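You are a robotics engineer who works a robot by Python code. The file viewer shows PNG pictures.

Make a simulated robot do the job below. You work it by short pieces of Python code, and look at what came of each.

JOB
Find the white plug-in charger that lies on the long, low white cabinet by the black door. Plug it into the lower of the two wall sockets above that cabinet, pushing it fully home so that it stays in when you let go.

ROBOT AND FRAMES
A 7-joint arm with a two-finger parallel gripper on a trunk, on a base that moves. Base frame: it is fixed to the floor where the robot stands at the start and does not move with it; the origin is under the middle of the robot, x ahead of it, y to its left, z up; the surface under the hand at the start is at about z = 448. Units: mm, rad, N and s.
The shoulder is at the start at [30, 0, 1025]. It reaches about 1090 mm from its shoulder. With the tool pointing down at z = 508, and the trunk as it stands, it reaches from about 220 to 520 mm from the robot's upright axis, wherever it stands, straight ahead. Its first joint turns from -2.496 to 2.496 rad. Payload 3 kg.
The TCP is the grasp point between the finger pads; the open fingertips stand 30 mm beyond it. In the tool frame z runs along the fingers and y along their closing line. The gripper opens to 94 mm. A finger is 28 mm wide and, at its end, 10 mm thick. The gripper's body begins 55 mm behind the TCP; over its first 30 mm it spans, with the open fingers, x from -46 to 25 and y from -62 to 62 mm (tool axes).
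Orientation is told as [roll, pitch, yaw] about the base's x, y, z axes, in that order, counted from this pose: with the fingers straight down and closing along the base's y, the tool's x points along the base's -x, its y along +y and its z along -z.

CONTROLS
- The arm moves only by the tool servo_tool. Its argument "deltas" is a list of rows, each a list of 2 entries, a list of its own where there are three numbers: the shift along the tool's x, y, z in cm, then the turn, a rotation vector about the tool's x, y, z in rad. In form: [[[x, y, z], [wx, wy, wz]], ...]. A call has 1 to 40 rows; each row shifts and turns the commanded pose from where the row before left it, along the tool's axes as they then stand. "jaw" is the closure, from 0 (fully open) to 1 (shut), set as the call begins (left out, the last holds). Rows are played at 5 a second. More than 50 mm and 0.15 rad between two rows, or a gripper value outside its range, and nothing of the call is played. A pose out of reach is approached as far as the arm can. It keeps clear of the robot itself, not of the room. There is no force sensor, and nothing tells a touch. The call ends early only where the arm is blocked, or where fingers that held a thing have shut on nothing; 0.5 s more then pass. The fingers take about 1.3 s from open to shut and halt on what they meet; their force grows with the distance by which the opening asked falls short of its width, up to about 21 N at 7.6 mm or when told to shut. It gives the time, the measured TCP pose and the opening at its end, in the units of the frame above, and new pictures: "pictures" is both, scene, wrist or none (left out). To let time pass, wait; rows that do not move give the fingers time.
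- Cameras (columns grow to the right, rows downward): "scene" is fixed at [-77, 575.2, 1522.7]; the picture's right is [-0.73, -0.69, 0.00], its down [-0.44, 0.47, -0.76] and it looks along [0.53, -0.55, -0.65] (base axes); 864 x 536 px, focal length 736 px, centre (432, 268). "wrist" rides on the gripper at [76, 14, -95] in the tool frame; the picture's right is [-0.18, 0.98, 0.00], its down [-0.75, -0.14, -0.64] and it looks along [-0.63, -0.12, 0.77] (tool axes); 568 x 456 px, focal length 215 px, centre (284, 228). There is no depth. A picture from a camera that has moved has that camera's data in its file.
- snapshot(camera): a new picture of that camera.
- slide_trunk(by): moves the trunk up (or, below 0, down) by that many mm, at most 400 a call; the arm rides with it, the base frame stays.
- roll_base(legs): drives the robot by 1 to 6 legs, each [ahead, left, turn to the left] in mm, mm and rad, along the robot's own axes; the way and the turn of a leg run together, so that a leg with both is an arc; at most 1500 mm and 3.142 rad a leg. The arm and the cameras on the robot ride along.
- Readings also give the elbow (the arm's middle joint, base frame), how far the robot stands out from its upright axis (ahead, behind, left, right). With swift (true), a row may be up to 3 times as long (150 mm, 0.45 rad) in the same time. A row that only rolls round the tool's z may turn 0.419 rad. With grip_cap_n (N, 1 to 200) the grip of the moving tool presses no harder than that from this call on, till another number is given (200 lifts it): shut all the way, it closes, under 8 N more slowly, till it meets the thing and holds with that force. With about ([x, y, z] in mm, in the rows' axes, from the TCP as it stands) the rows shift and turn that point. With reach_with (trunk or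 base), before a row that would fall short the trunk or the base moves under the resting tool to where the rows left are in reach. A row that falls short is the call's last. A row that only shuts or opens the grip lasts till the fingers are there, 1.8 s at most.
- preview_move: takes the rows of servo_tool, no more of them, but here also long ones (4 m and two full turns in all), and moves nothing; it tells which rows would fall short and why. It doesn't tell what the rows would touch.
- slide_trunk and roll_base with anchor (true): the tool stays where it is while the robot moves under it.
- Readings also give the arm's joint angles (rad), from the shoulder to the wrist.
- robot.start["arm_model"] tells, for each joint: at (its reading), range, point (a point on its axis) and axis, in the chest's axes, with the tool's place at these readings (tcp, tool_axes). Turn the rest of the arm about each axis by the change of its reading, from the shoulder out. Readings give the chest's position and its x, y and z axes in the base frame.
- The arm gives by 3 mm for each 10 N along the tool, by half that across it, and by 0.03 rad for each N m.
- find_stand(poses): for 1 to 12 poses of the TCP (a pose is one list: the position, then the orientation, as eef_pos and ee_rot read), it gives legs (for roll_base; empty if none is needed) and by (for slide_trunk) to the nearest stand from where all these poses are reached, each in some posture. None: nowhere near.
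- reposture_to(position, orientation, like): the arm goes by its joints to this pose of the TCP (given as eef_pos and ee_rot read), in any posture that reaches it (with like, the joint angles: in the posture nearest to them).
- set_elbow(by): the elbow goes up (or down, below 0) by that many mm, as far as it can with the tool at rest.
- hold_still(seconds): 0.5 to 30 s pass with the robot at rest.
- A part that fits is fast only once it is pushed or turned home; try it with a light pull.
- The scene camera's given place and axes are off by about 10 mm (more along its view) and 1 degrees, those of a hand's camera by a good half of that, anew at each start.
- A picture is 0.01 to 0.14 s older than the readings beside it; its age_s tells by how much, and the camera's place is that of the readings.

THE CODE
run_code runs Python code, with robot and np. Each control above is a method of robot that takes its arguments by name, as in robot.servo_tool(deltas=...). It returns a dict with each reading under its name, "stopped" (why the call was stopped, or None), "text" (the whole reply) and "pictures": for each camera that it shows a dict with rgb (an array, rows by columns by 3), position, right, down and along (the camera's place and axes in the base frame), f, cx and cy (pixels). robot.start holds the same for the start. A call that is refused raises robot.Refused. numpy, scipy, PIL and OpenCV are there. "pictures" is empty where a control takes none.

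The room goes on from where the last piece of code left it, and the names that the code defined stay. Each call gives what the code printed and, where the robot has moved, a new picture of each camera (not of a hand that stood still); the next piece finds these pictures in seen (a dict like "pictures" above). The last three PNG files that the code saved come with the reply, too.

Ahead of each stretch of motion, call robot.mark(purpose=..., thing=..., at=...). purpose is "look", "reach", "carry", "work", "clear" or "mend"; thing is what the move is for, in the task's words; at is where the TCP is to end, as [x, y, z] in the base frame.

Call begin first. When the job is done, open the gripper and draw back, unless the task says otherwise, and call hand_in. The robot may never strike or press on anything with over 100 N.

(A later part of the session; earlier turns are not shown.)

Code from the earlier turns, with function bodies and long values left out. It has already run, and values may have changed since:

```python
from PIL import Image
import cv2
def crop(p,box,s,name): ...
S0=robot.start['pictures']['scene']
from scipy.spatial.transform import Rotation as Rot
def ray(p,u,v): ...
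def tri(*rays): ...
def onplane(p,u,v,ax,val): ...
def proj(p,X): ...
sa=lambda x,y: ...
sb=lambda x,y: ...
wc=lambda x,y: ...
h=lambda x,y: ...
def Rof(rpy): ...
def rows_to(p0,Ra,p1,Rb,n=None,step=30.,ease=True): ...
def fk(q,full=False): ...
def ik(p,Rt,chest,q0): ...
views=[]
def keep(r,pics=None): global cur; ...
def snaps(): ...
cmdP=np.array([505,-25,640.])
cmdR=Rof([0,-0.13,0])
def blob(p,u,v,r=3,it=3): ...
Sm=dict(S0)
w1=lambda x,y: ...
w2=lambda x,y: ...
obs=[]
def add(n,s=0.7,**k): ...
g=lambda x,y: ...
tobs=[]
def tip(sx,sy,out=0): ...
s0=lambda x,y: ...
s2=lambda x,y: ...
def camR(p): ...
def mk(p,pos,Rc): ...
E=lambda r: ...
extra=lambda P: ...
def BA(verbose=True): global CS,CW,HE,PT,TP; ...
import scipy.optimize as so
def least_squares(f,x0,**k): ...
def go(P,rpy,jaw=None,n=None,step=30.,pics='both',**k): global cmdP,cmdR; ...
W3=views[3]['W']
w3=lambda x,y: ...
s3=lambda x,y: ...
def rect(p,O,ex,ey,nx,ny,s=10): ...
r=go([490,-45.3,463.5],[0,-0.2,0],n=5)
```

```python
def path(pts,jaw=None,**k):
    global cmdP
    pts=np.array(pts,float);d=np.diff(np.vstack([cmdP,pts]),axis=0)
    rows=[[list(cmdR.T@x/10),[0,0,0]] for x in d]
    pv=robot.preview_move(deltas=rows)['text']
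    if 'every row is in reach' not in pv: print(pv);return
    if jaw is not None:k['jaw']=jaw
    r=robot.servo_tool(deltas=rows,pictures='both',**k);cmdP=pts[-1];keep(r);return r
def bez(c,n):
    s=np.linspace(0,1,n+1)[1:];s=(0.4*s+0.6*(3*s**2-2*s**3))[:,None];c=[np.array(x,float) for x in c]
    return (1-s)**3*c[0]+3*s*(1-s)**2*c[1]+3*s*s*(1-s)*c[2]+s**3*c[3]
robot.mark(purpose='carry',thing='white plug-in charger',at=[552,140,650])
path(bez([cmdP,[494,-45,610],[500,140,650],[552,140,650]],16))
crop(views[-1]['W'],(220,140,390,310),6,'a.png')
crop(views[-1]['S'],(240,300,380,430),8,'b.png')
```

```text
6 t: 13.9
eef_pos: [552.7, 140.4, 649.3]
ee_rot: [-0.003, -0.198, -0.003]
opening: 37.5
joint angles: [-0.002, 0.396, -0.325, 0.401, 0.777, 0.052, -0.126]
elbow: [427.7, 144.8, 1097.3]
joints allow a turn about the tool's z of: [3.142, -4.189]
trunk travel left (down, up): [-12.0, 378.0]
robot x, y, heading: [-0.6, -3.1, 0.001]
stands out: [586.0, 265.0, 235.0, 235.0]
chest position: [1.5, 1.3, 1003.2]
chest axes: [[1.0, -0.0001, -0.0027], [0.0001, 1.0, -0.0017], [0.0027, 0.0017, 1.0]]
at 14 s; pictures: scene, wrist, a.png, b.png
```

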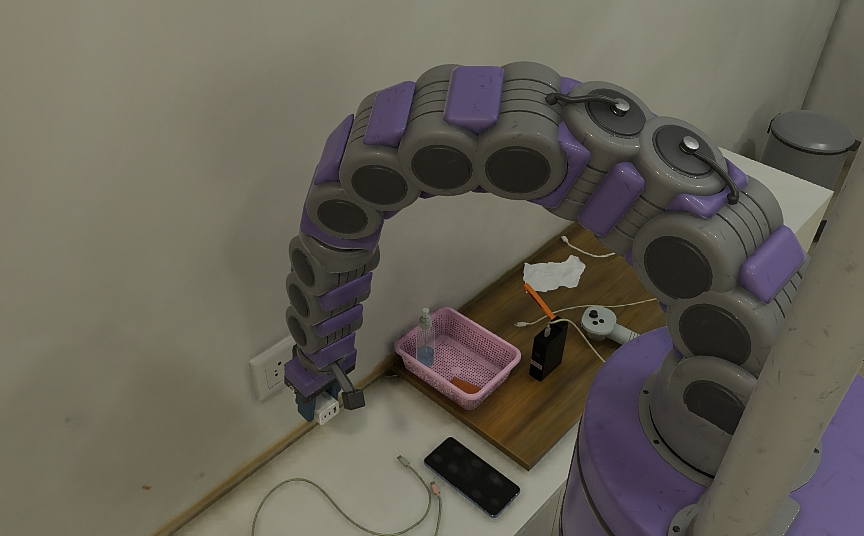

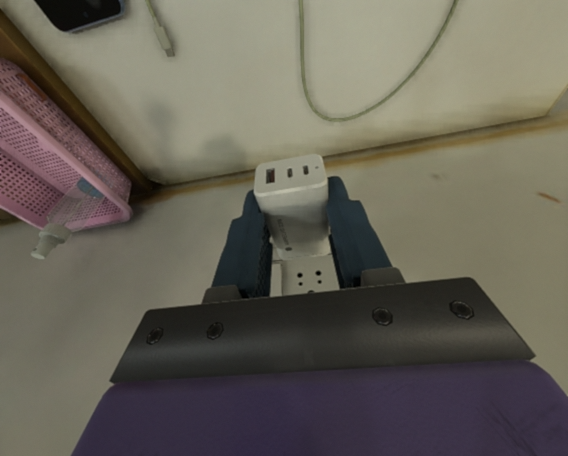

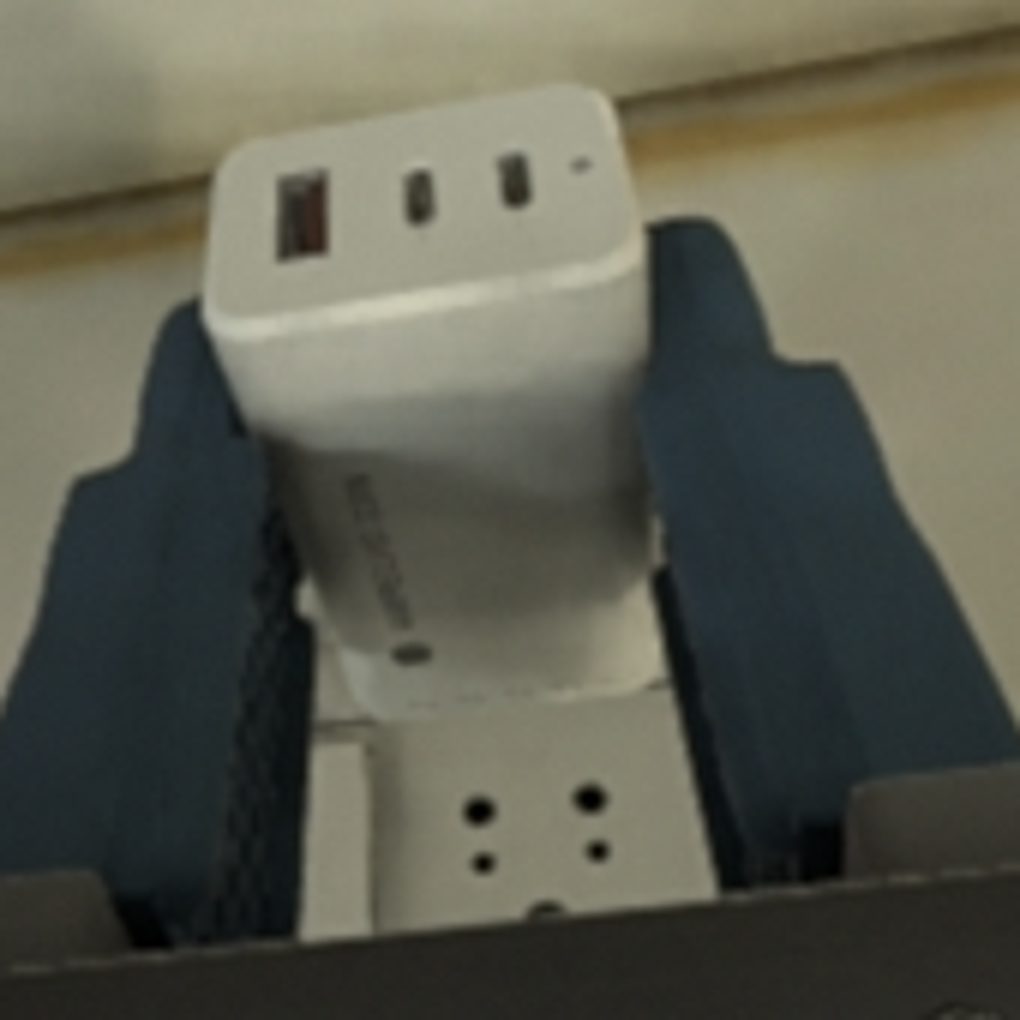

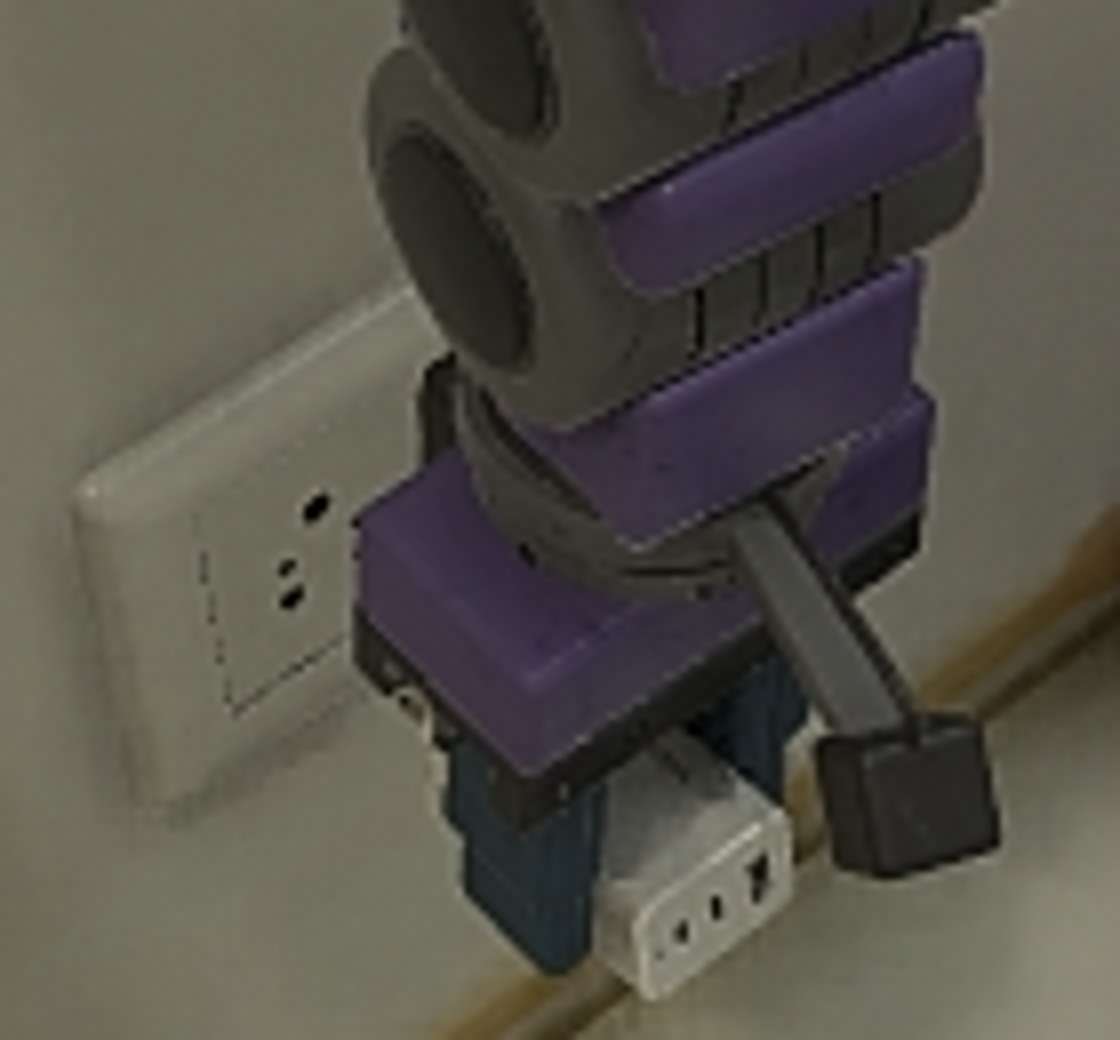

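```python
w4=lambda x,y:(220+x/6,140+y/6);s6=lambda x,y:(240+x/8,300+y/8)
W4,W5,W6=[views[i]['W'] for i in (4,5,6)];S6=views[6]['S']
obs[:]=[o for o in obs if not o[0].startswith('port')]
add('logo',0.2,W4=blob(W4,*w4(411,664),4.5),W5=blob(W5,*w4(411,654),4.5))
add('led',0.2,W3=blob(W3,*w3(610,198),2),W4=blob(W4,*w4(583,173),2.5),W5=blob(W6,*w4(581,164),2.5))
add('portA',0.3,W3=w3(365,248),W4=w4(303,222),W5=w4(303,216))
add('portB',0.3,W3=w3(465,226),W4=w4(420,203),W5=blob(W6,*w4(420,196),6.5))
add('portC',0.3,W3=w3(550,210),W4=w4(516,187),W5=blob(W6,*w4(515,180),6.5))
add('phonecam',0.5,W4=w4(563,38),W5=w4(566,27));add('usb',W5=(406,185),W6=(171,55))
for k,uv,rr in (('LR',(479,810),4),('LL',(590,798),4),('UR',(483,862),3),('UL',(598,851),3)): add(k,0.15,W6=blob(W6,*w4(*uv),rr))
add('stain',0.7,S0=blob(Sm,146,487,5),W0=wc(958,481),W6=(548,197))
print(blob(W5,*w4(411,654),4.5),blob(W6,*w4(411,654),4.5))
add('portA',0.4,H6=s6(760,878));add('portB',0.3,H6=blob(S6,*s6(716,909),2.5));add('portC',0.3,H6=blob(S6,*s6(682,933),2.5))
import inspect
def BA(show=None):
    global CS,CW,TP,PT,HE,COV
    hp=np.mean([v['R'].T@(v['W']['position']-v['T']) for v in views],0)
    hR=Rot.from_matrix([v['R'].T@camR(v['W']) for v in views]).mean().as_matrix()
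    names=sorted({o[0] for o in obs});nv=len(views)
    X0=[PT[n] if n in PT else tri(*[ray(S0 if o[1]=='S' else views[o[2]]['W'],*o[3]) for o in obs if o[0]==n and o[1]!='H'])[0] for n in names]
    t0=np.array([25,-60,38,20,13,30,9.]);base=[]
    for v in views:
        Rt=camR(v['W'])@hR.T;Tt=v['W']['position']-Rt@hp
        base.append((WP*Tt+(1-WP)*v['T'],E((1-WP)*Rot.from_matrix(v['R']@Rt.T).as_rotvec())@Rt))
    def unpack(x):
        cs=mk(S0,S0['position']+x[:3],E(x[3:6])@camR(S0))
        he=(hp+x[6:9],E(x[9:12])@hR);t=x[12:19];d=x[19:19+6*nv].reshape(nv,6);P=dict(zip(names,x[19+6*nv:].reshape(-1,3)))
        tp=[(b[0]+di[:3],E(di[3:])@b[1]) for b,di in zip(base,d)]
        cw=[mk(v['W'],Tt+Rt@he[0],Rt@he[1]) for v,(Tt,Rt) in zip(views,tp)]
        return cs,he,t,d,P,tp,cw
    held=lambda X,tp,v:tp[v][0]+tp[v][1]@tp[5][1].T@(X-tp[5][0])
    def f(x):
        cs,he,t,d,P,tp,cw=unpack(x);r=[]
        for n,c,v,uv,s in obs: r+=list((proj(cw[v] if c=='W' else cs,held(P[n],tp,v) if c=='H' else P[n])-uv)/s)
        for fn,c,v,uv,s in tobs: r+=list((proj(cs if c=='S' else cw[v],tp[v][0]+tp[v][1]@fn(t,views[v]['op']))-uv)/s)
        return np.r_[r,x[:3]/10,x[3:6]/0.015,x[6:9]/5,x[9:12]/0.01,(t-t0)/[3,10,10,10,1,0.7,1],(d/SG).ravel(),extra(P)]
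    s=so.least_squares(f,np.r_[np.zeros(12),t0,np.zeros(6*nv),np.ravel(X0)],method='lm',x_scale='jac')
    CS,HE,t,d,PT,TP,CW=unpack(s.x);COV=np.linalg.inv(s.jac.T@s.jac);sd=np.sqrt(np.diag(COV))
    print('scene',s.x[:6],'wrist',s.x[6:12],'cost',s.cost,len(s.fun)-len(s.x))
    if show is None: print(d*[1,1,1,1e3,1e3,1e3])
    for i,n in enumerate(names):
        if show is None or n in show: print(n,PT[n].round(1),sd[19+6*nv+3*i:][:3].round(1))
    for i,o in enumerate(obs+tobs):
        e=s.fun[2*i:2*i+2]
        if np.abs(e).max()>2: print('big',o[0] if isinstance(o[0],str) else i-len(obs),o[1:3],e*o[4])
    def gap(x):
        _,_,_,_,P,tp,_=unpack(x);return (P['LL']+P['LR'])/2-held((P['pinL']+P['pinR'])/2,tp,nv-1)
    J=np.array([(gap(s.x+1e-5*e)-gap(s.x))/1e-5 for e in np.eye(len(s.x))]).T
    print('holes - pin tips',gap(s.x),'+-',np.sqrt(np.diag(J@COV@J.T)),'TCP',TP[-1][0],'turn since grasp',Rot.from_matrix(TP[-1][1]@TP[5][1].T).as_rotvec())
SG=np.array([.35,.35,.35,.001,.001,.001])
WP=0.5;BA()
for WP in (0,1): BA(show=[])
WP=0.5
```

```text
(np.float64(288.68836679776444), np.float64(248.54688470296006)) (np.float64(288.65001431434297), np.float64(248.9292394312434))
scene [  0.075 -23.982  -0.39   -0.007   0.006   0.009] wrist [ 1.778 -8.     7.749  0.007 -0.007 -0.01 ] cost 2618.262188769887 172
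[[  0.25   -1.343  -0.339   6.995   0.082   4.608]
 [ -0.051   0.348   0.283   1.488  -0.905   1.33 ]
 [ -1.843   0.637   0.856   1.601   0.598   1.336]
 [ -0.491   0.537   0.045   0.407  -0.029  -0.122]
 [  0.402  -0.101   0.125   0.155   0.389  -0.188]
 [  0.827   0.532   0.654   0.022  -0.497   0.342]
 [  0.905  -0.58   -1.623 -12.64    0.306  -7.27 ]]
LL [643.3 148.9 630.3] [0.8 0.4 0.9]
LR [643.5 131.7 630.6] [0.8 0.4 0.9]
UL [643.3 149.1 638.8] [0.8 0.4 0.9]
UR [643.6 131.9 639.1] [0.8 0.4 0.9]
board [ 317.  -110.8  444.1] [0.8 0.8 1.9]
boardfar [  656.1 -1040.2   461.9] [20.7 45.9 31.5]
cBL [465.1 -26.8 455.5] [0.9 0.6 2. ]
cBR [466.4 -63.6 454.5] [0.9 0.6 2. ]
cFL [532.  -26.1 456. ] [1.3 0.7 1.9]
cFR [532.4 -62.1 456.6] [1.3 0.7 1.9]
earth [643.3 142.1 652.3] [0.8 0.6 1. ]
led [462.7 -31.2 448.8] [0.8 0.3 1.2]
logo [516.9 -54.2 458.4] [0.7 0.3 0.9]
orange [ 521.2 -335.6  595.5] [3.1 2.3 5.1]
phonecam [455.6 -31.1 440.1] [0.7 0.3 1.3]
pinL [549.6 -35.7 445.8] [1.1 0.5 1.4]
pinR [549.6 -53.3 445.9] [1.1 0.5 1.4]
portA [463.4 -54.5 448.4] [0.8 0.3 1.3]
portB [462.8 -44.6 449.3] [0.8 0.3 1.3]
portC [462.9 -36.6 449. ] [0.8 0.3 1.2]
stain [674.9 392.7 537.3] [1.3 1.1 1.3]
stick [ 429.7 -454.4  496.6] [1.4 1.9 3.6]
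usb [500.5  26.  432.2] [0.7 0.4 1.1]
whiteplug [ 550.6 -360.3  449.5] [1.5 2.  2.4]
big logo ('W', 0) [-0.792  0.08 ]
big logo ('W', 2) [-0.148 -0.668]
big usb ('W', 0) [-1.819  1.443]
big LL ('S', 0) [1.26  0.384]
big LL ('W', 0) [-2.279 -0.379]
big LR ('S', 0) [0.81  0.558]
big LR ('W', 0) [-1.443 -0.411]
big UL ('S', 0) [1.175 0.712]
big UL ('W', 0) [-2.193 -0.373]
big UR ('S', 0) [0.754 0.769]
big UR ('W', 0) [-1.548 -0.587]
big usb ('W', 6) [ 0.677 -3.731]
big stain ('S', 0) [-3.601  4.035]
big stain ('W', 0) [38.805  7.236]
big stain ('W', 6) [-22.427  -6.297]
big portA ('H', 6) [-1.632 -0.8  ]
big portB ('H', 6) [-0.949 -0.922]
big portC ('H', 6) [-0.882 -0.951]
big 0 ('W', 0) [-0.464 -1.177]
big 3 ('W', 0) [-0.172  1.197]
holes - pin tips [30.211 -0.407  2.226] +- [0.862 0.325 0.899] TCP [553.498 140.875 648.542] turn since grasp [-0.016  0.003 -0.007]
scene [  3.781 -24.441  -0.706  -0.007   0.008   0.007] wrist [ 1.463 -7.748  7.503  0.008 -0.005 -0.008] cost 2610.056331920718 172
big logo ('W', 0) [-0.777  0.219]
big logo ('W', 2) [-0.135 -0.709]
big usb ('W', 0) [-1.759  1.505]
big LL ('S', 0) [1.351 0.388]
big LL ('W', 0) [-2.265 -0.422]
big LR ('S', 0) [0.868 0.553]
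big LR ('W', 0) [-1.463 -0.429]
big UL ('S', 0) [1.265 0.72 ]
big UL ('W', 0) [-2.18  -0.421]
big UR ('S', 0) [0.811 0.765]
big UR ('W', 0) [-1.569 -0.608]
big usb ('W', 6) [ 0.795 -3.753]
big LL ('W', 6) [0.305 0.116]
big stain ('S', 0) [-3.57   4.016]
big stain ('W', 0) [38.703  7.283]
big stain ('W', 6) [-22.331  -6.313]
big portA ('H', 6) [-1.666 -0.78 ]
big portB ('H', 6) [-0.98  -0.906]
big portC ('H', 6) [-0.912 -0.937]
big 0 ('W', 0) [-0.391 -1.204]
big 3 ('W', 0) [-0.117  1.21 ]
holes - pin tips [29.839 -0.404  2.135] +- [0.858 0.325 0.898] TCP [553.775 140.231 648.09 ] turn since grasp [-0.016  0.003 -0.007]
scene [ -3.621 -23.514  -0.065  -0.007   0.004   0.01 ] wrist [ 2.09  -8.247  7.996  0.006 -0.009 -0.012] cost 2645.97892742188 172
big logo ('W', 0) [-0.807 -0.059]
big logo ('W', 2) [-0.16  -0.626]
big usb ('W', 0) [-1.877  1.381]
big LL ('S', 0) [1.17 0.38]
big LL ('W', 0) [-2.293 -0.335]
big LR ('S', 0) [0.752 0.565]
big LR ('W', 0) [-1.422 -0.393]
big UL ('S', 0) [1.085 0.704]
big UL ('W', 0) [-2.204 -0.325]
big UR ('S', 0) [0.696 0.773]
big UR ('W', 0) [-1.527 -0.565]
big usb ('W', 6) [ 0.56  -3.709]
big stain ('S', 0) [-3.633  4.054]
big stain ('W', 0) [38.908  7.191]
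big stain ('W', 6) [-22.523  -6.281]
big portA ('H', 6) [-1.599 -0.82 ]
big portB ('H', 6) [-0.919 -0.939]
big portC ('H', 6) [-0.852 -0.965]
big 0 ('W', 0) [-0.535 -1.149]
big 3 ('W', 0) [-0.227  1.182]
holes - pin tips [30.582 -0.41   2.32 ] +- [0.865 0.325 0.9  ] TCP [553.225 141.52  648.994] turn since grasp [-0.017  0.003 -0.008]
at 14 s; pictures: none, as the robot has not moved
```

```python
obs[:]=[o for o in obs if not(o[0]=='stain' and o[1:3]==('W',0))]
add('stain2',0.8,S0=(201.5,475.5),W0=wc(958,481),W6=blob(W6,434,177,6))
WP=0;BA(show=[]);WP=1;BA(show=[]);WP=0.5;BA()
xs=PT['LL'][0]
Image.fromarray(np.hstack([rect(c,[xs,190,680],[0,-1,0],[0,0,-1],120,90,6) for c in (CW[6],mk(Sm,CS['position'],camR(CS)))])).save('a.png')
print('wall line',[onplane(CW[6],*uv,2,429).round(1) for uv in ((165,185),(250,170),(330,154),(545,115))])
crop(S6,(270,365,320,405),20,'b.png')
```

```text
scene [  7.711 -10.589  -0.696  -0.011   0.006  -0.004] wrist [ 0.789 -6.952  7.291  0.007 -0.001  0.004] cost 32.423473406976576 173
holes - pin tips [35.255 -0.877 -0.199] +- [0.868 0.331 0.914] TCP [552.86  140.721 649.758] turn since grasp [-0.003  0.002  0.001]
scene [ 0.271 -9.8    0.173 -0.011  0.001 -0.001] wrist [ 1.413 -7.452  7.671  0.005 -0.006  0.001] cost 38.934601584362866 173
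holes - pin tips [36.061 -0.881 -0.022] +- [0.874 0.331 0.917] TCP [552.301 142.001 650.679] turn since grasp [-0.005  0.002 -0.001]
scene [  3.986 -10.198  -0.267  -0.011   0.004  -0.003] wrist [ 1.102 -7.203  7.481  0.006 -0.004  0.003] cost 25.93004198698901 173
[[ 0.012  0.05  -0.077 -0.021  0.29  -0.277]
 [ 0.001 -0.049  0.111  0.148 -0.223  0.021]
 [-0.032 -0.06  -0.038 -0.156  0.074 -0.013]
 [ 0.036  0.141  0.091  0.041  0.071 -0.116]
 [-0.111 -0.286 -0.42   0.109  0.346 -0.199]
 [ 0.103  0.311  0.28  -0.077 -0.363  0.384]
 [-0.015 -0.095  0.054 -0.219 -0.252  0.182]]
LL [651.8 149.  627.3] [0.8 0.4 0.9]
LR [652.  131.  627.2] [0.8 0.4 0.9]
UL [651.7 149.  636.3] [0.8 0.4 0.9]
UR [652.  131.  636.1] [0.8 0.4 0.9]
board [ 318.4 -109.4  441.8] [0.8 0.9 1.9]
boardfar [  656.1 -1070.4   446.6] [21.4 49.3 33.4]
cBL [467.7 -26.8 452.2] [1.  0.6 2. ]
cBR [468.4 -64.2 451.4] [0.9 0.6 2. ]
cFL [535.3 -27.1 452.9] [1.3 0.7 2. ]
cFR [535.2 -63.4 453.6] [1.3 0.8 2. ]
earth [651.8 140.1 647. ] [0.9 0.6 1. ]
led [465.6 -30.8 444.4] [0.8 0.3 1.3]
logo [519.5 -55.1 455.8] [0.7 0.3 0.9]
orange [ 520.4 -337.7  594.6] [3.1 2.3 5.1]
phonecam [457.5 -30.6 436.5] [0.7 0.3 1.3]
pinL [552.9 -36.8 442.9] [1.1 0.5 1.4]
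pinR [552.6 -54.7 443. ] [1.1 0.5 1.4]
portA [466.3 -55.1 443.6] [0.9 0.3 1.3]
portB [466.  -44.8 444.3] [0.8 0.3 1.3]
portC [466.2 -36.4 444.1] [0.8 0.3 1.2]
stain [661.6 391.5 566.4] [1.2 1.  1.3]
stain2 [661.6 308.8 510.9] [1.4 1.1 1.7]
stick [ 426.3 -455.2  497.2] [1.4 1.9 3.6]
usb [502.1  26.5 430.4] [0.7 0.4 1.1]
whiteplug [ 548.9 -363.4  447.2] [1.5 2.  2.5]
holes - pin tips [35.658 -0.88  -0.112] +- [0.871 0.331 0.916] TCP [552.579 141.36  650.219] turn since grasp [-0.004  0.002  0.   ]
wall line [array([660. , -87.7, 429. ]), array([660.8,  63.2, 429. ]), array([658.2, 191.8, 429. ]), array([658.6, 481.6, 429. ])]
at 14 s; pictures: a.png, b.png
```

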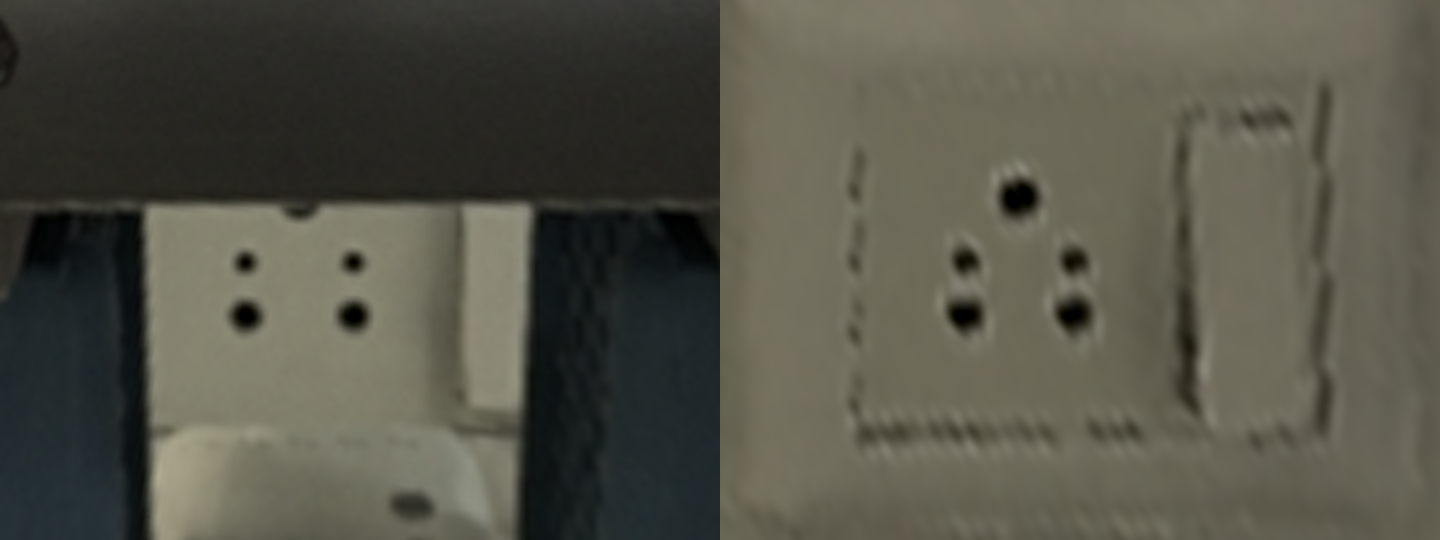

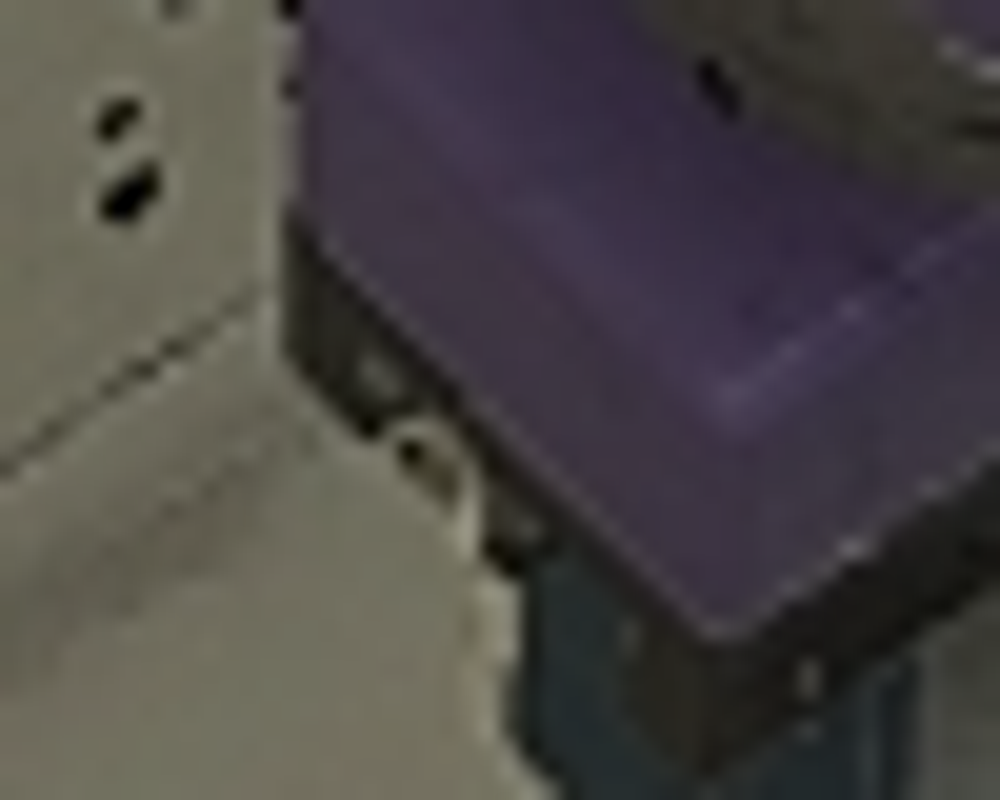

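```python
held=lambda X,v:TP[v][0]+TP[v][1]@TP[5][1].T@(X-TP[5][0])
pl=held(PT['pinL'],6);print(pl,(proj(CS,pl)-[270,365])*20,(proj(CS,pl-[4,0,0])-[270,365])*20)
print(onplane(CS,270+428/20,365+468/20,1,pl[1]), onplane(CS,*blob(Sm,*sa(245,370),2.5),1,PT['pinL'][1]))
robot.mark(purpose='carry',thing='white plug-in charger',at=[582,139.8,650])
go([582,139.7,650],[0.002,-0.2,0],n=4)
crop(views[-1]['W'],(220,140,390,310),6,'a.png')
crop(views[-1]['S'],(260,355,310,395),20,'b.png')
```

```text
[616.388 149.843 627.292] [399.18  435.511] [430.847 462.293]
[612.951 149.843 626.16 ] [549.219 -36.791 441.143]
7 t: 15.1
eef_pos: [582.9, 139.1, 650.8]
ee_rot: [-0.003, -0.198, -0.001]
opening: 37.5
joint angles: [0.138, 0.41, -0.398, 0.349, 0.44, 0.093, 0.234]
elbow: [439.5, 128.7, 1086.5]
joints allow a turn about the tool's z of: [2.793, -3.491]
trunk travel left (down, up): [-12.0, 378.0]
robot x, y, heading: [-0.6, -3.1, 0.001]
stands out: [616.0, 265.0, 235.0, 235.0]
chest position: [1.6, 1.1, 1003.2]
chest axes: [[1.0, 0.0, -0.0028], [0.0, 1.0, -0.0015], [0.0028, 0.0015, 1.0]]
at 15 s; pictures: scene, wrist, a.png, b.png
```

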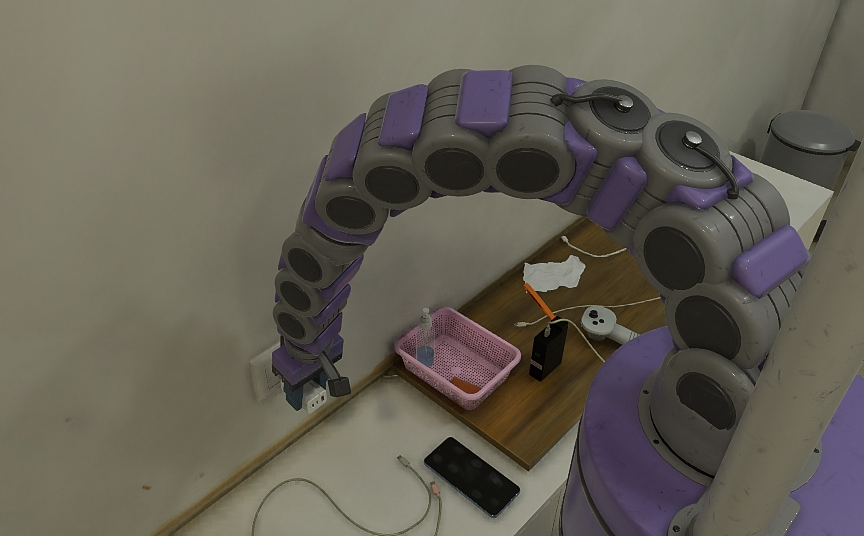

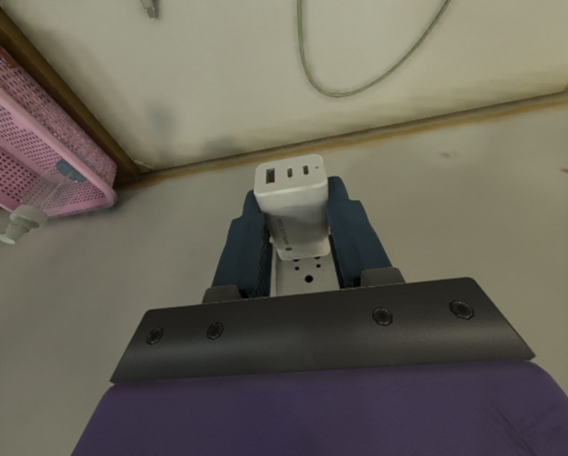

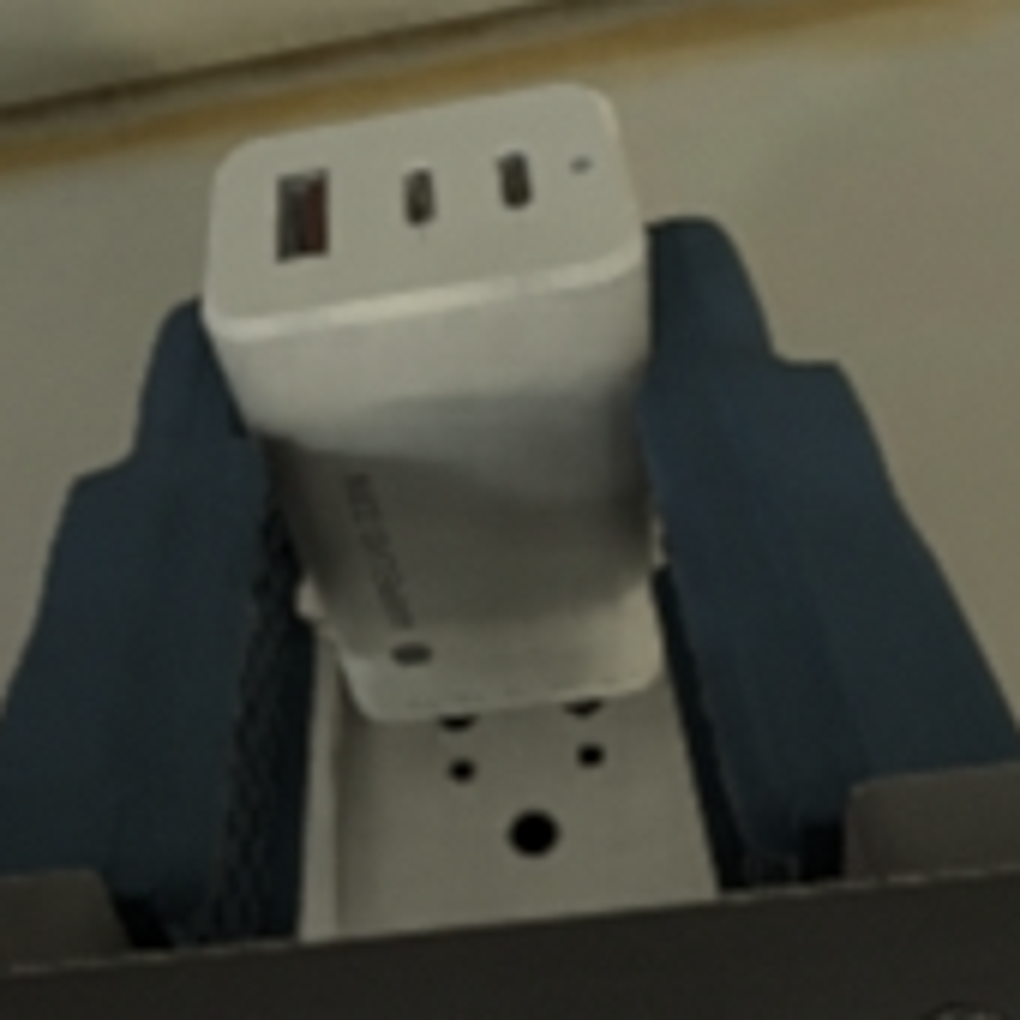

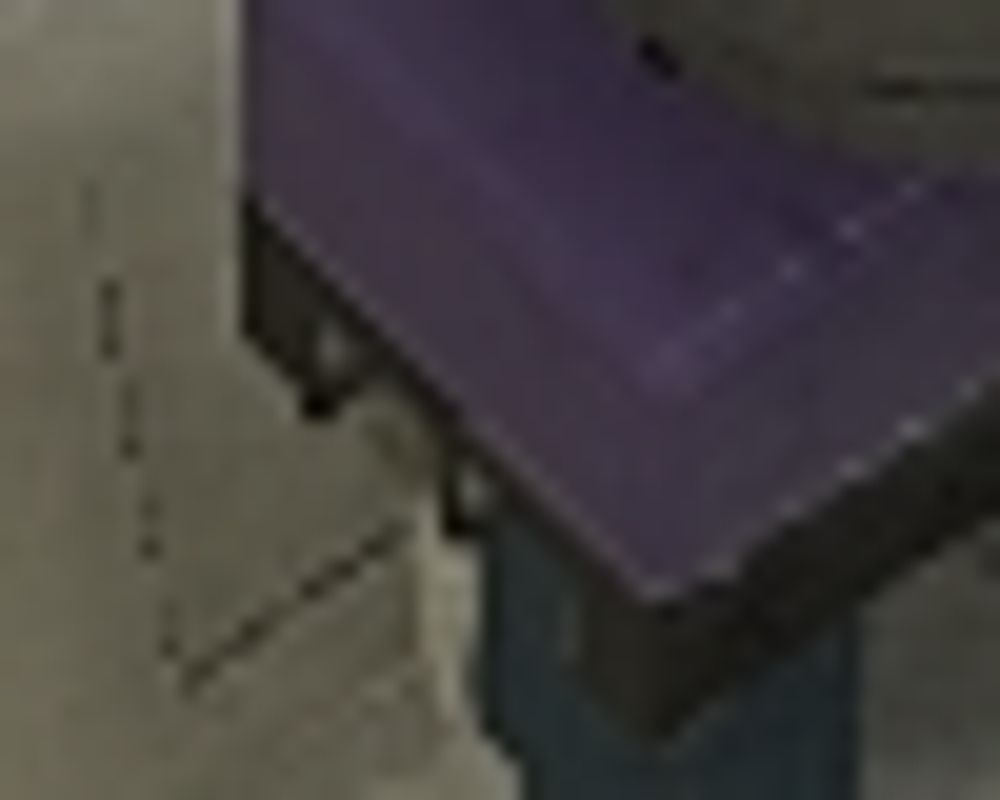

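```python
W7=views[7]['W']
for k,uv,rr in (('earth',(534,833),5.5),('UR',(461,770),3.2),('UL',(591,755),3.2)): add(k,0.15,W7=blob(W7,*w4(*uv),rr))
add('usb',W7=(154,17));add('stain2',0.8,W7=blob(W7,445,156,7))
BA(show=['LL','LR','UL','UR','earth','pinL','pinR','logo','led','portB'])
CSm=mk(Sm,CS['position'],camR(CS))
for n in ('pinL','pinR'):
    im=rect(CSm,[546,PT[n][1],450],[1,0,0],[0,0,-1],6,16,10).astype(float).mean((1,2))
    w=np.clip(np.median(np.r_[im[:15],im[-15:]])-im,0,None);print(n,'z',450-((np.arange(160)+.5)/10*w).sum()/w.sum())
for n in ('LL','LR'):
    im=rect(CSm,[PT[n][0]-5,PT[n][1],632],[1,0,0],[0,0,-1],10,10,10)
    print(n,onplane(CSm,*[o[3] for o in obs if o[0]==n and o[1]=='S'][0],1,PT[n][1]))
c5=mk(W7,CW[5]['position'],camR(CW[5]))
Image.fromarray(rect(c5,[466.1,-20,464],[0,-1,0],[0,0,-1],50,40,20)).save('a.png')
Image.fromarray(np.hstack([rect(c,[560,-25,442],[0,-1,0],[-1,0,0],40,30,12) for c in (CW[3],CW[2],CW[1],CSm)])).save('b.png')
print([(proj(CS,held(PT['pinL'],7)-[d,0,0])-[260,355])*20 for d in (0,4)],(proj(CS,PT['LL'])-[260,355])*20)
```

```text
scene [  4.797 -10.598  -0.268  -0.01    0.004  -0.003] wrist [ 0.974 -7.298  7.364  0.006 -0.003  0.003] cost 27.58902736736931 183
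LL [651.8 148.6 627.3] [0.8 0.3 0.9]
LR [652.  130.7 627.2] [0.8 0.3 0.9]
UL [651.7 148.7 636.2] [0.7 0.3 0.9]
UR [652.1 130.7 636.1] [0.8 0.3 0.9]
earth [651.8 139.7 646.8] [0.8 0.3 0.9]
led [465.5 -30.9 444.5] [0.8 0.3 1.2]
logo [519.5 -55.3 455.9] [0.6 0.3 0.9]
pinL [552.8 -37.  442.9] [1.1 0.5 1.4]
pinR [552.5 -54.9 443. ] [1.1 0.5 1.4]
portB [465.9 -44.9 444.4] [0.8 0.3 1.3]
holes - pin tips [ 5.602  0.078 -0.847] +- [0.875 0.343 0.914] TCP [582.743 139.981 650.868] turn since grasp [-0.003  0.002  0.002]
pinL z 440.5652081275182
pinR z 440.94776292414116
LL [652.007 148.645 627.176]
LR [651.742 130.661 627.637]
[array([373.321, 424.654]), array([404.196, 450.719])] [332.322 396.652]
at 15 s; pictures: a.png, b.png
```

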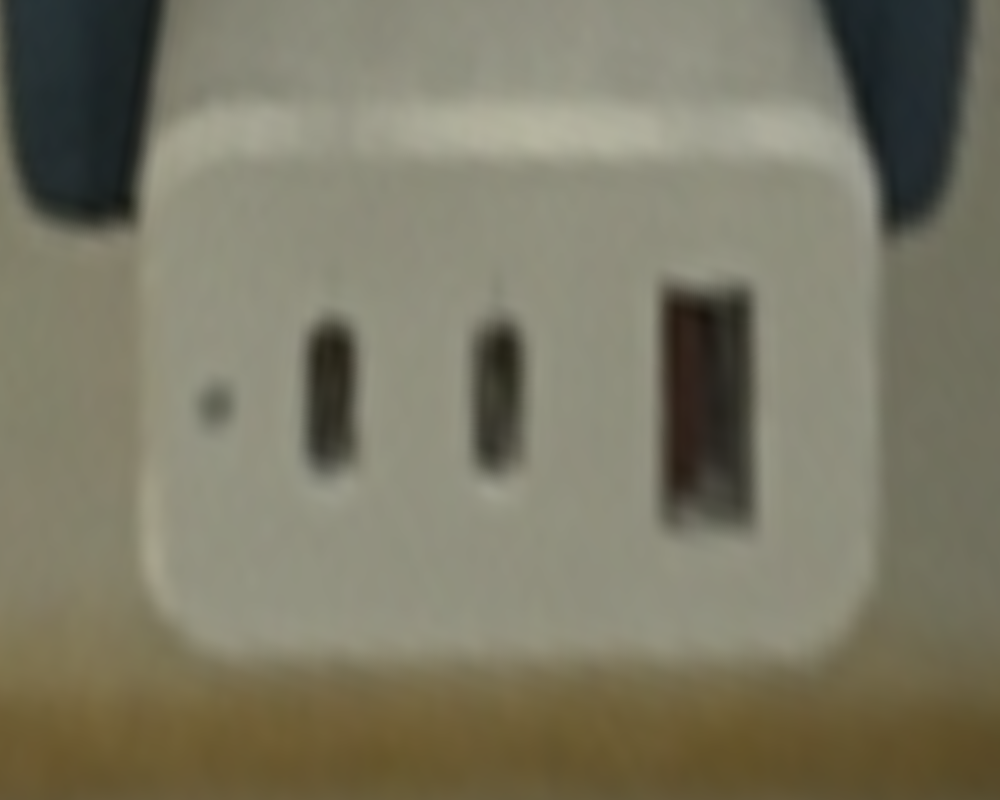

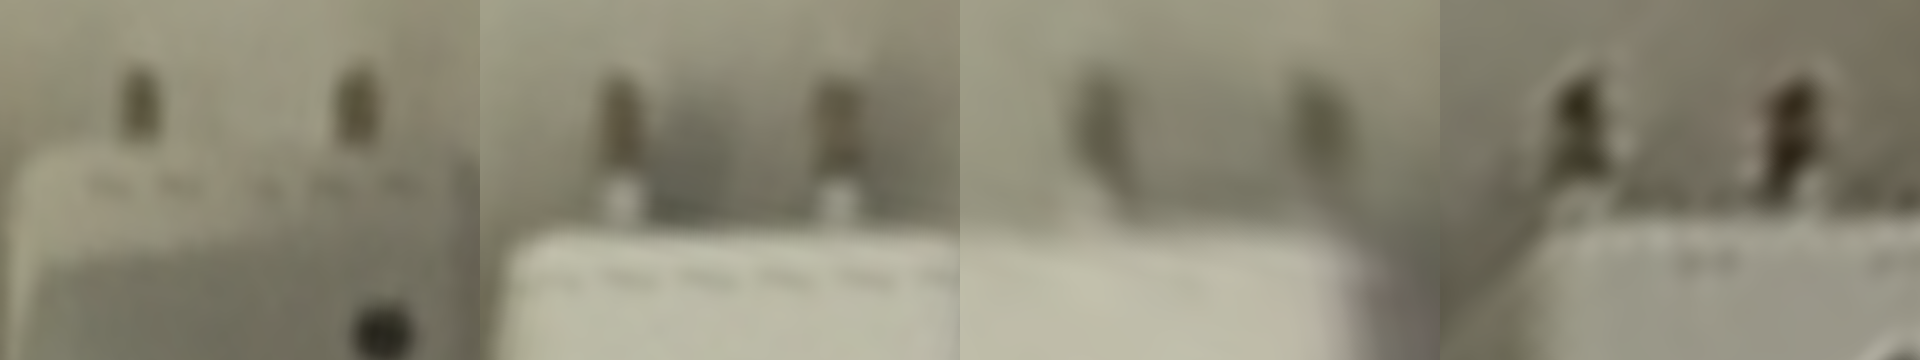

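```python
def state(v=-1):
    V=views[v];W=V['W'];c0=mk(W,V['T']+V['R']@HE[0],V['R']@HE[1])
    out={}
    for k,rr in (('earth',6),('UL',3.3),('UR',3.3)):
        u0=proj(c0,PT[k]);u=np.array(blob(W,*u0,rr));print(k,'pred',u0,'seen',u,'tool off (dy,dz)',(PT[k]-onplane(c0,*u,0,PT[k][0]))[1:])
    for k,uv,rr in (('logo',(411,654),4.5),('led',(581,164),2.5),('portB',(420,196),6.5)):
        print(k,'slip px',np.array(blob(W,*w4(*uv),rr))-blob(W7,*w4(*uv),rr))
    print('cam-derived shift from view 7',W['position']-W7['position'])
robot.mark(purpose='work',thing='white plug-in charger into the lower wall socket',at=[594,139.6,650.3])
go([594,139.6,650.3],[0.002,-0.2,0],n=6)
state()
crop(views[-1]['W'],(220,140,390,310),6,'a.png')
crop(views[-1]['S'],(240,330,340,420),10,'b.png')
```

```text
8 t: 16.6
eef_pos: [593.1, 140.4, 650.0]
ee_rot: [-0.003, -0.196, -0.003]
opening: 37.5
joint angles: [0.155, 0.419, -0.391, 0.333, 0.337, 0.105, 0.311]
elbow: [445.0, 120.4, 1083.1]
joints allow a turn about the tool's z of: [2.618, -3.491]
trunk travel left (down, up): [-12.0, 378.0]
robot x, y, heading: [-0.6, -3.1, 0.001]
stands out: [627.0, 265.0, 235.0, 235.0]
chest position: [1.5, 1.1, 1003.2]
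chest axes: [[1.0, 0.0, -0.0027], [0.0, 1.0, -0.0015], [0.0027, 0.0015, 1.0]]
earth pred [307.381 274.498] seen [308.389 273.118] tool off (dy,dz) [-0.877  1.047]
UL pred [317.435 260.929] seen [318.477 259.523] tool off (dy,dz) [-0.966  1.137]
UR pred [294.932 263.643] seen [295.789 262.298] tool off (dy,dz) [-0.766  1.121]
logo slip px [ 0.095 -0.077]
led slip px [0.065 0.006]
portB slip px [-0.083 -0.023]
cam-derived shift from view 7 [10.4 -0.2  1. ]
at 17 s; pictures: scene, wrist, a.png, b.png
```

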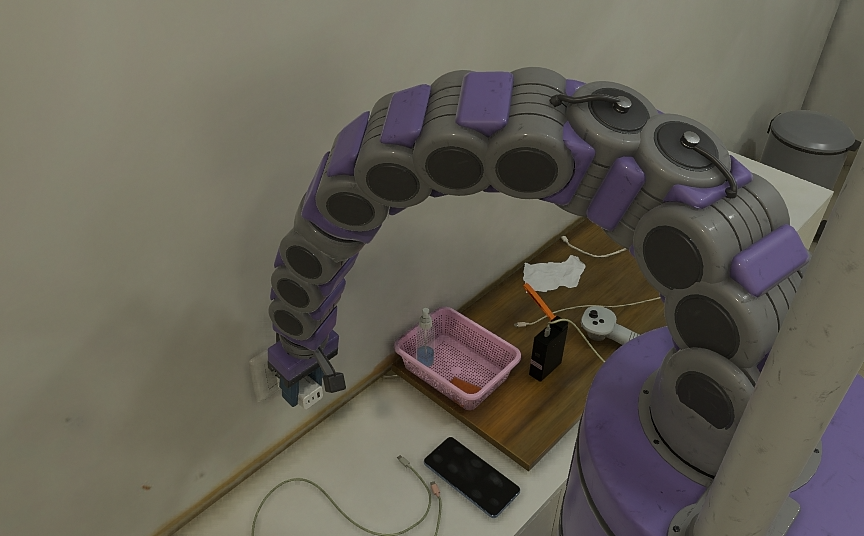

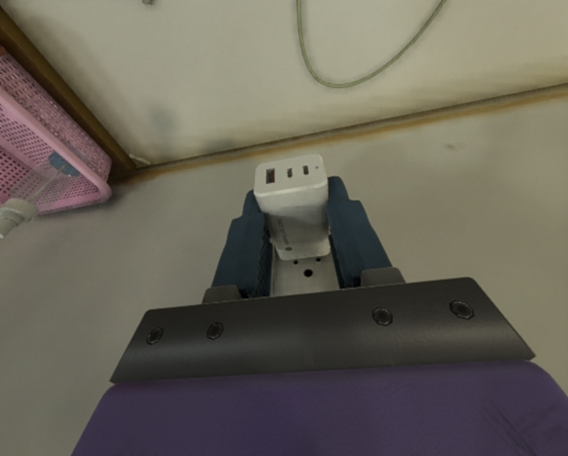

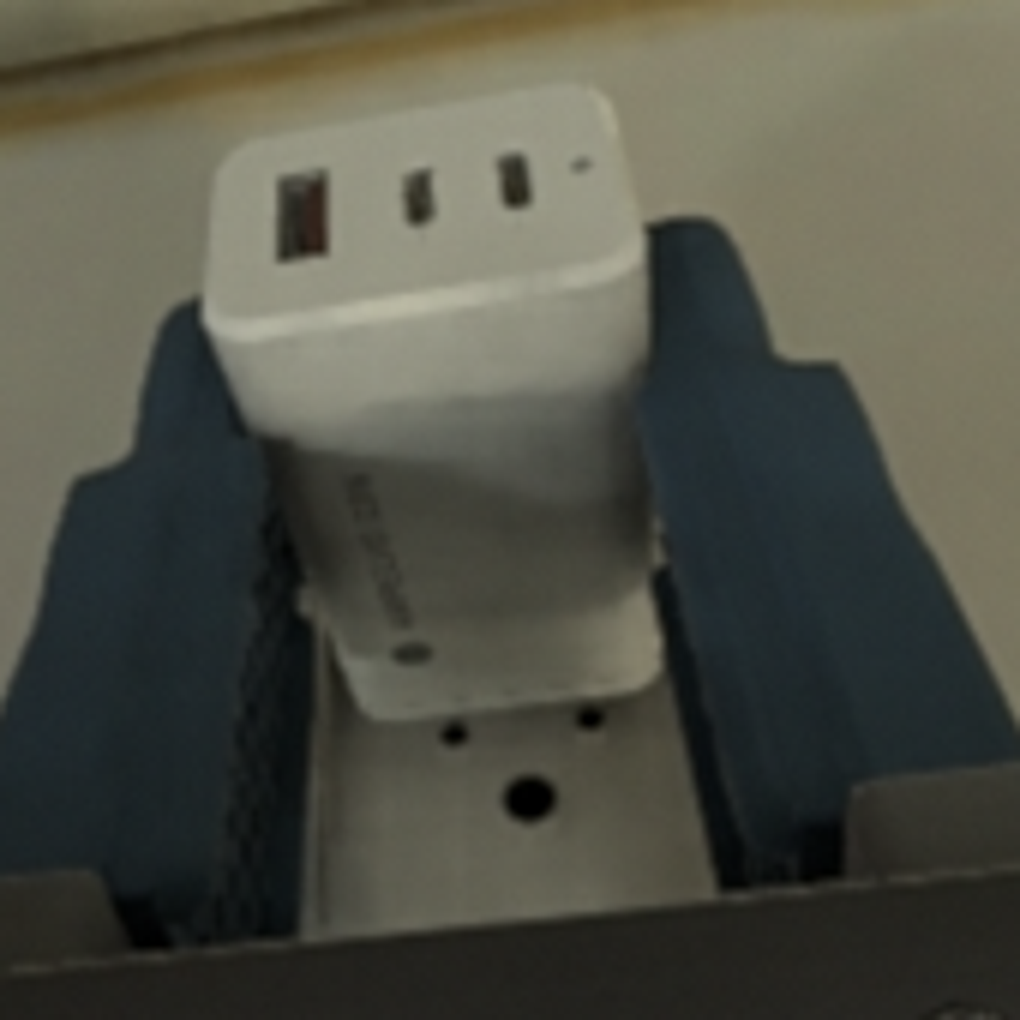

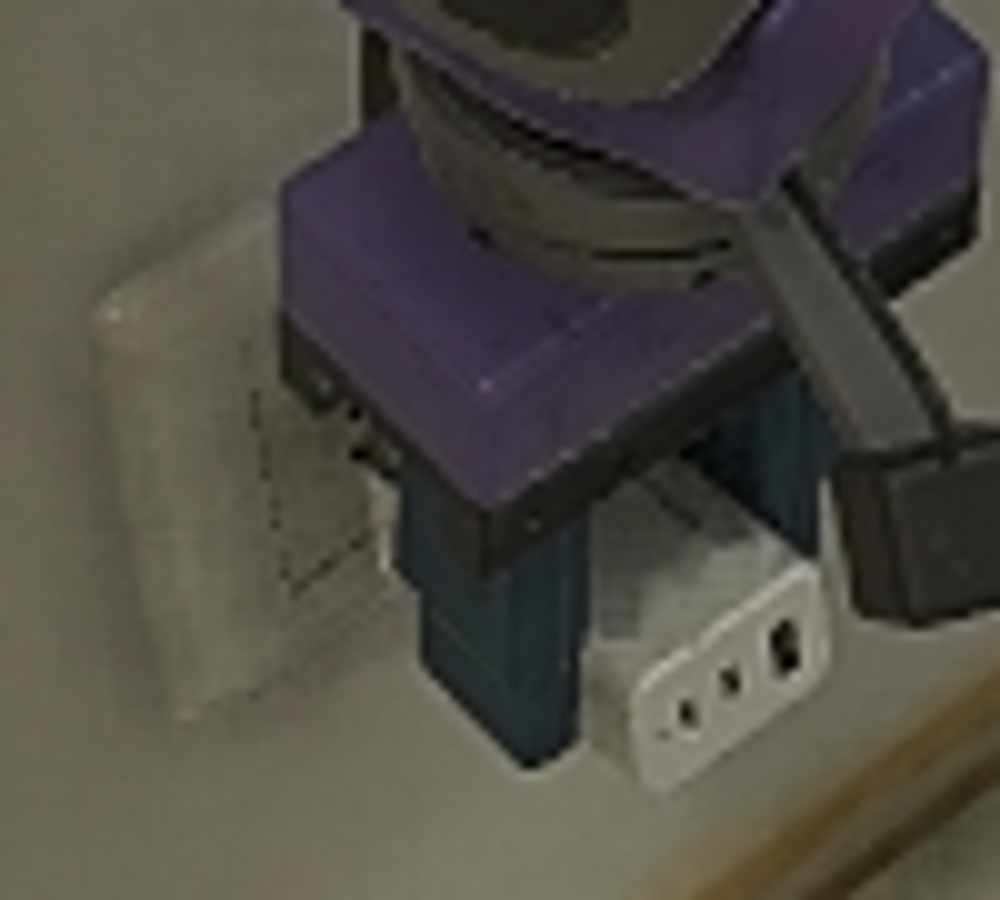

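```python
robot.mark(purpose='work',thing='white plug-in charger into the lower wall socket',at=[608,139.6,650.3])
go([608,139.6,650.3],[0.002,-0.2,0],n=7)
state()
crop(views[-1]['W'],(220,140,390,310),6,'a.png')
crop(views[-1]['S'],(240,330,340,420),10,'b.png')
```

```text
9 t: 18.3
eef_pos: [601.9, 140.5, 650.9]
ee_rot: [-0.005, -0.185, -0.005]
opening: 37.5
joint angles: [0.166, 0.429, -0.38, 0.316, 0.248, 0.124, 0.368]
elbow: [451.2, 112.9, 1082.9]
joints allow a turn about the tool's z of: [2.618, -3.665]
trunk travel left (down, up): [-12.0, 378.0]
robot x, y, heading: [-0.8, -3.1, 0.001]
stands out: [637.0, 265.0, 235.0, 235.0]
chest position: [1.2, 1.7, 1004.1]
chest axes: [[1.0, 0.0001, -0.0014], [-0.0001, 1.0, -0.0012], [0.0014, 0.0012, 1.0]]
earth pred [306.111 268.752] seen [306.633 267.112] tool off (dy,dz) [-0.503  1.286]
UL pred [316.648 254.907] seen [316.847 258.344] tool off (dy,dz) [ 0.213 -2.99 ]
UR pred [293.287 257.82 ] seen [294.287 261.21 ] tool off (dy,dz) [-0.609 -3.083]
logo slip px [ 0.108 -0.105]
led slip px [ 0.063 -0.008]
portB slip px [-0.08  -0.067]
cam-derived shift from view 7 [20.4 -0.5  2.4]
at 18 s; pictures: scene, wrist, a.png, b.png
```

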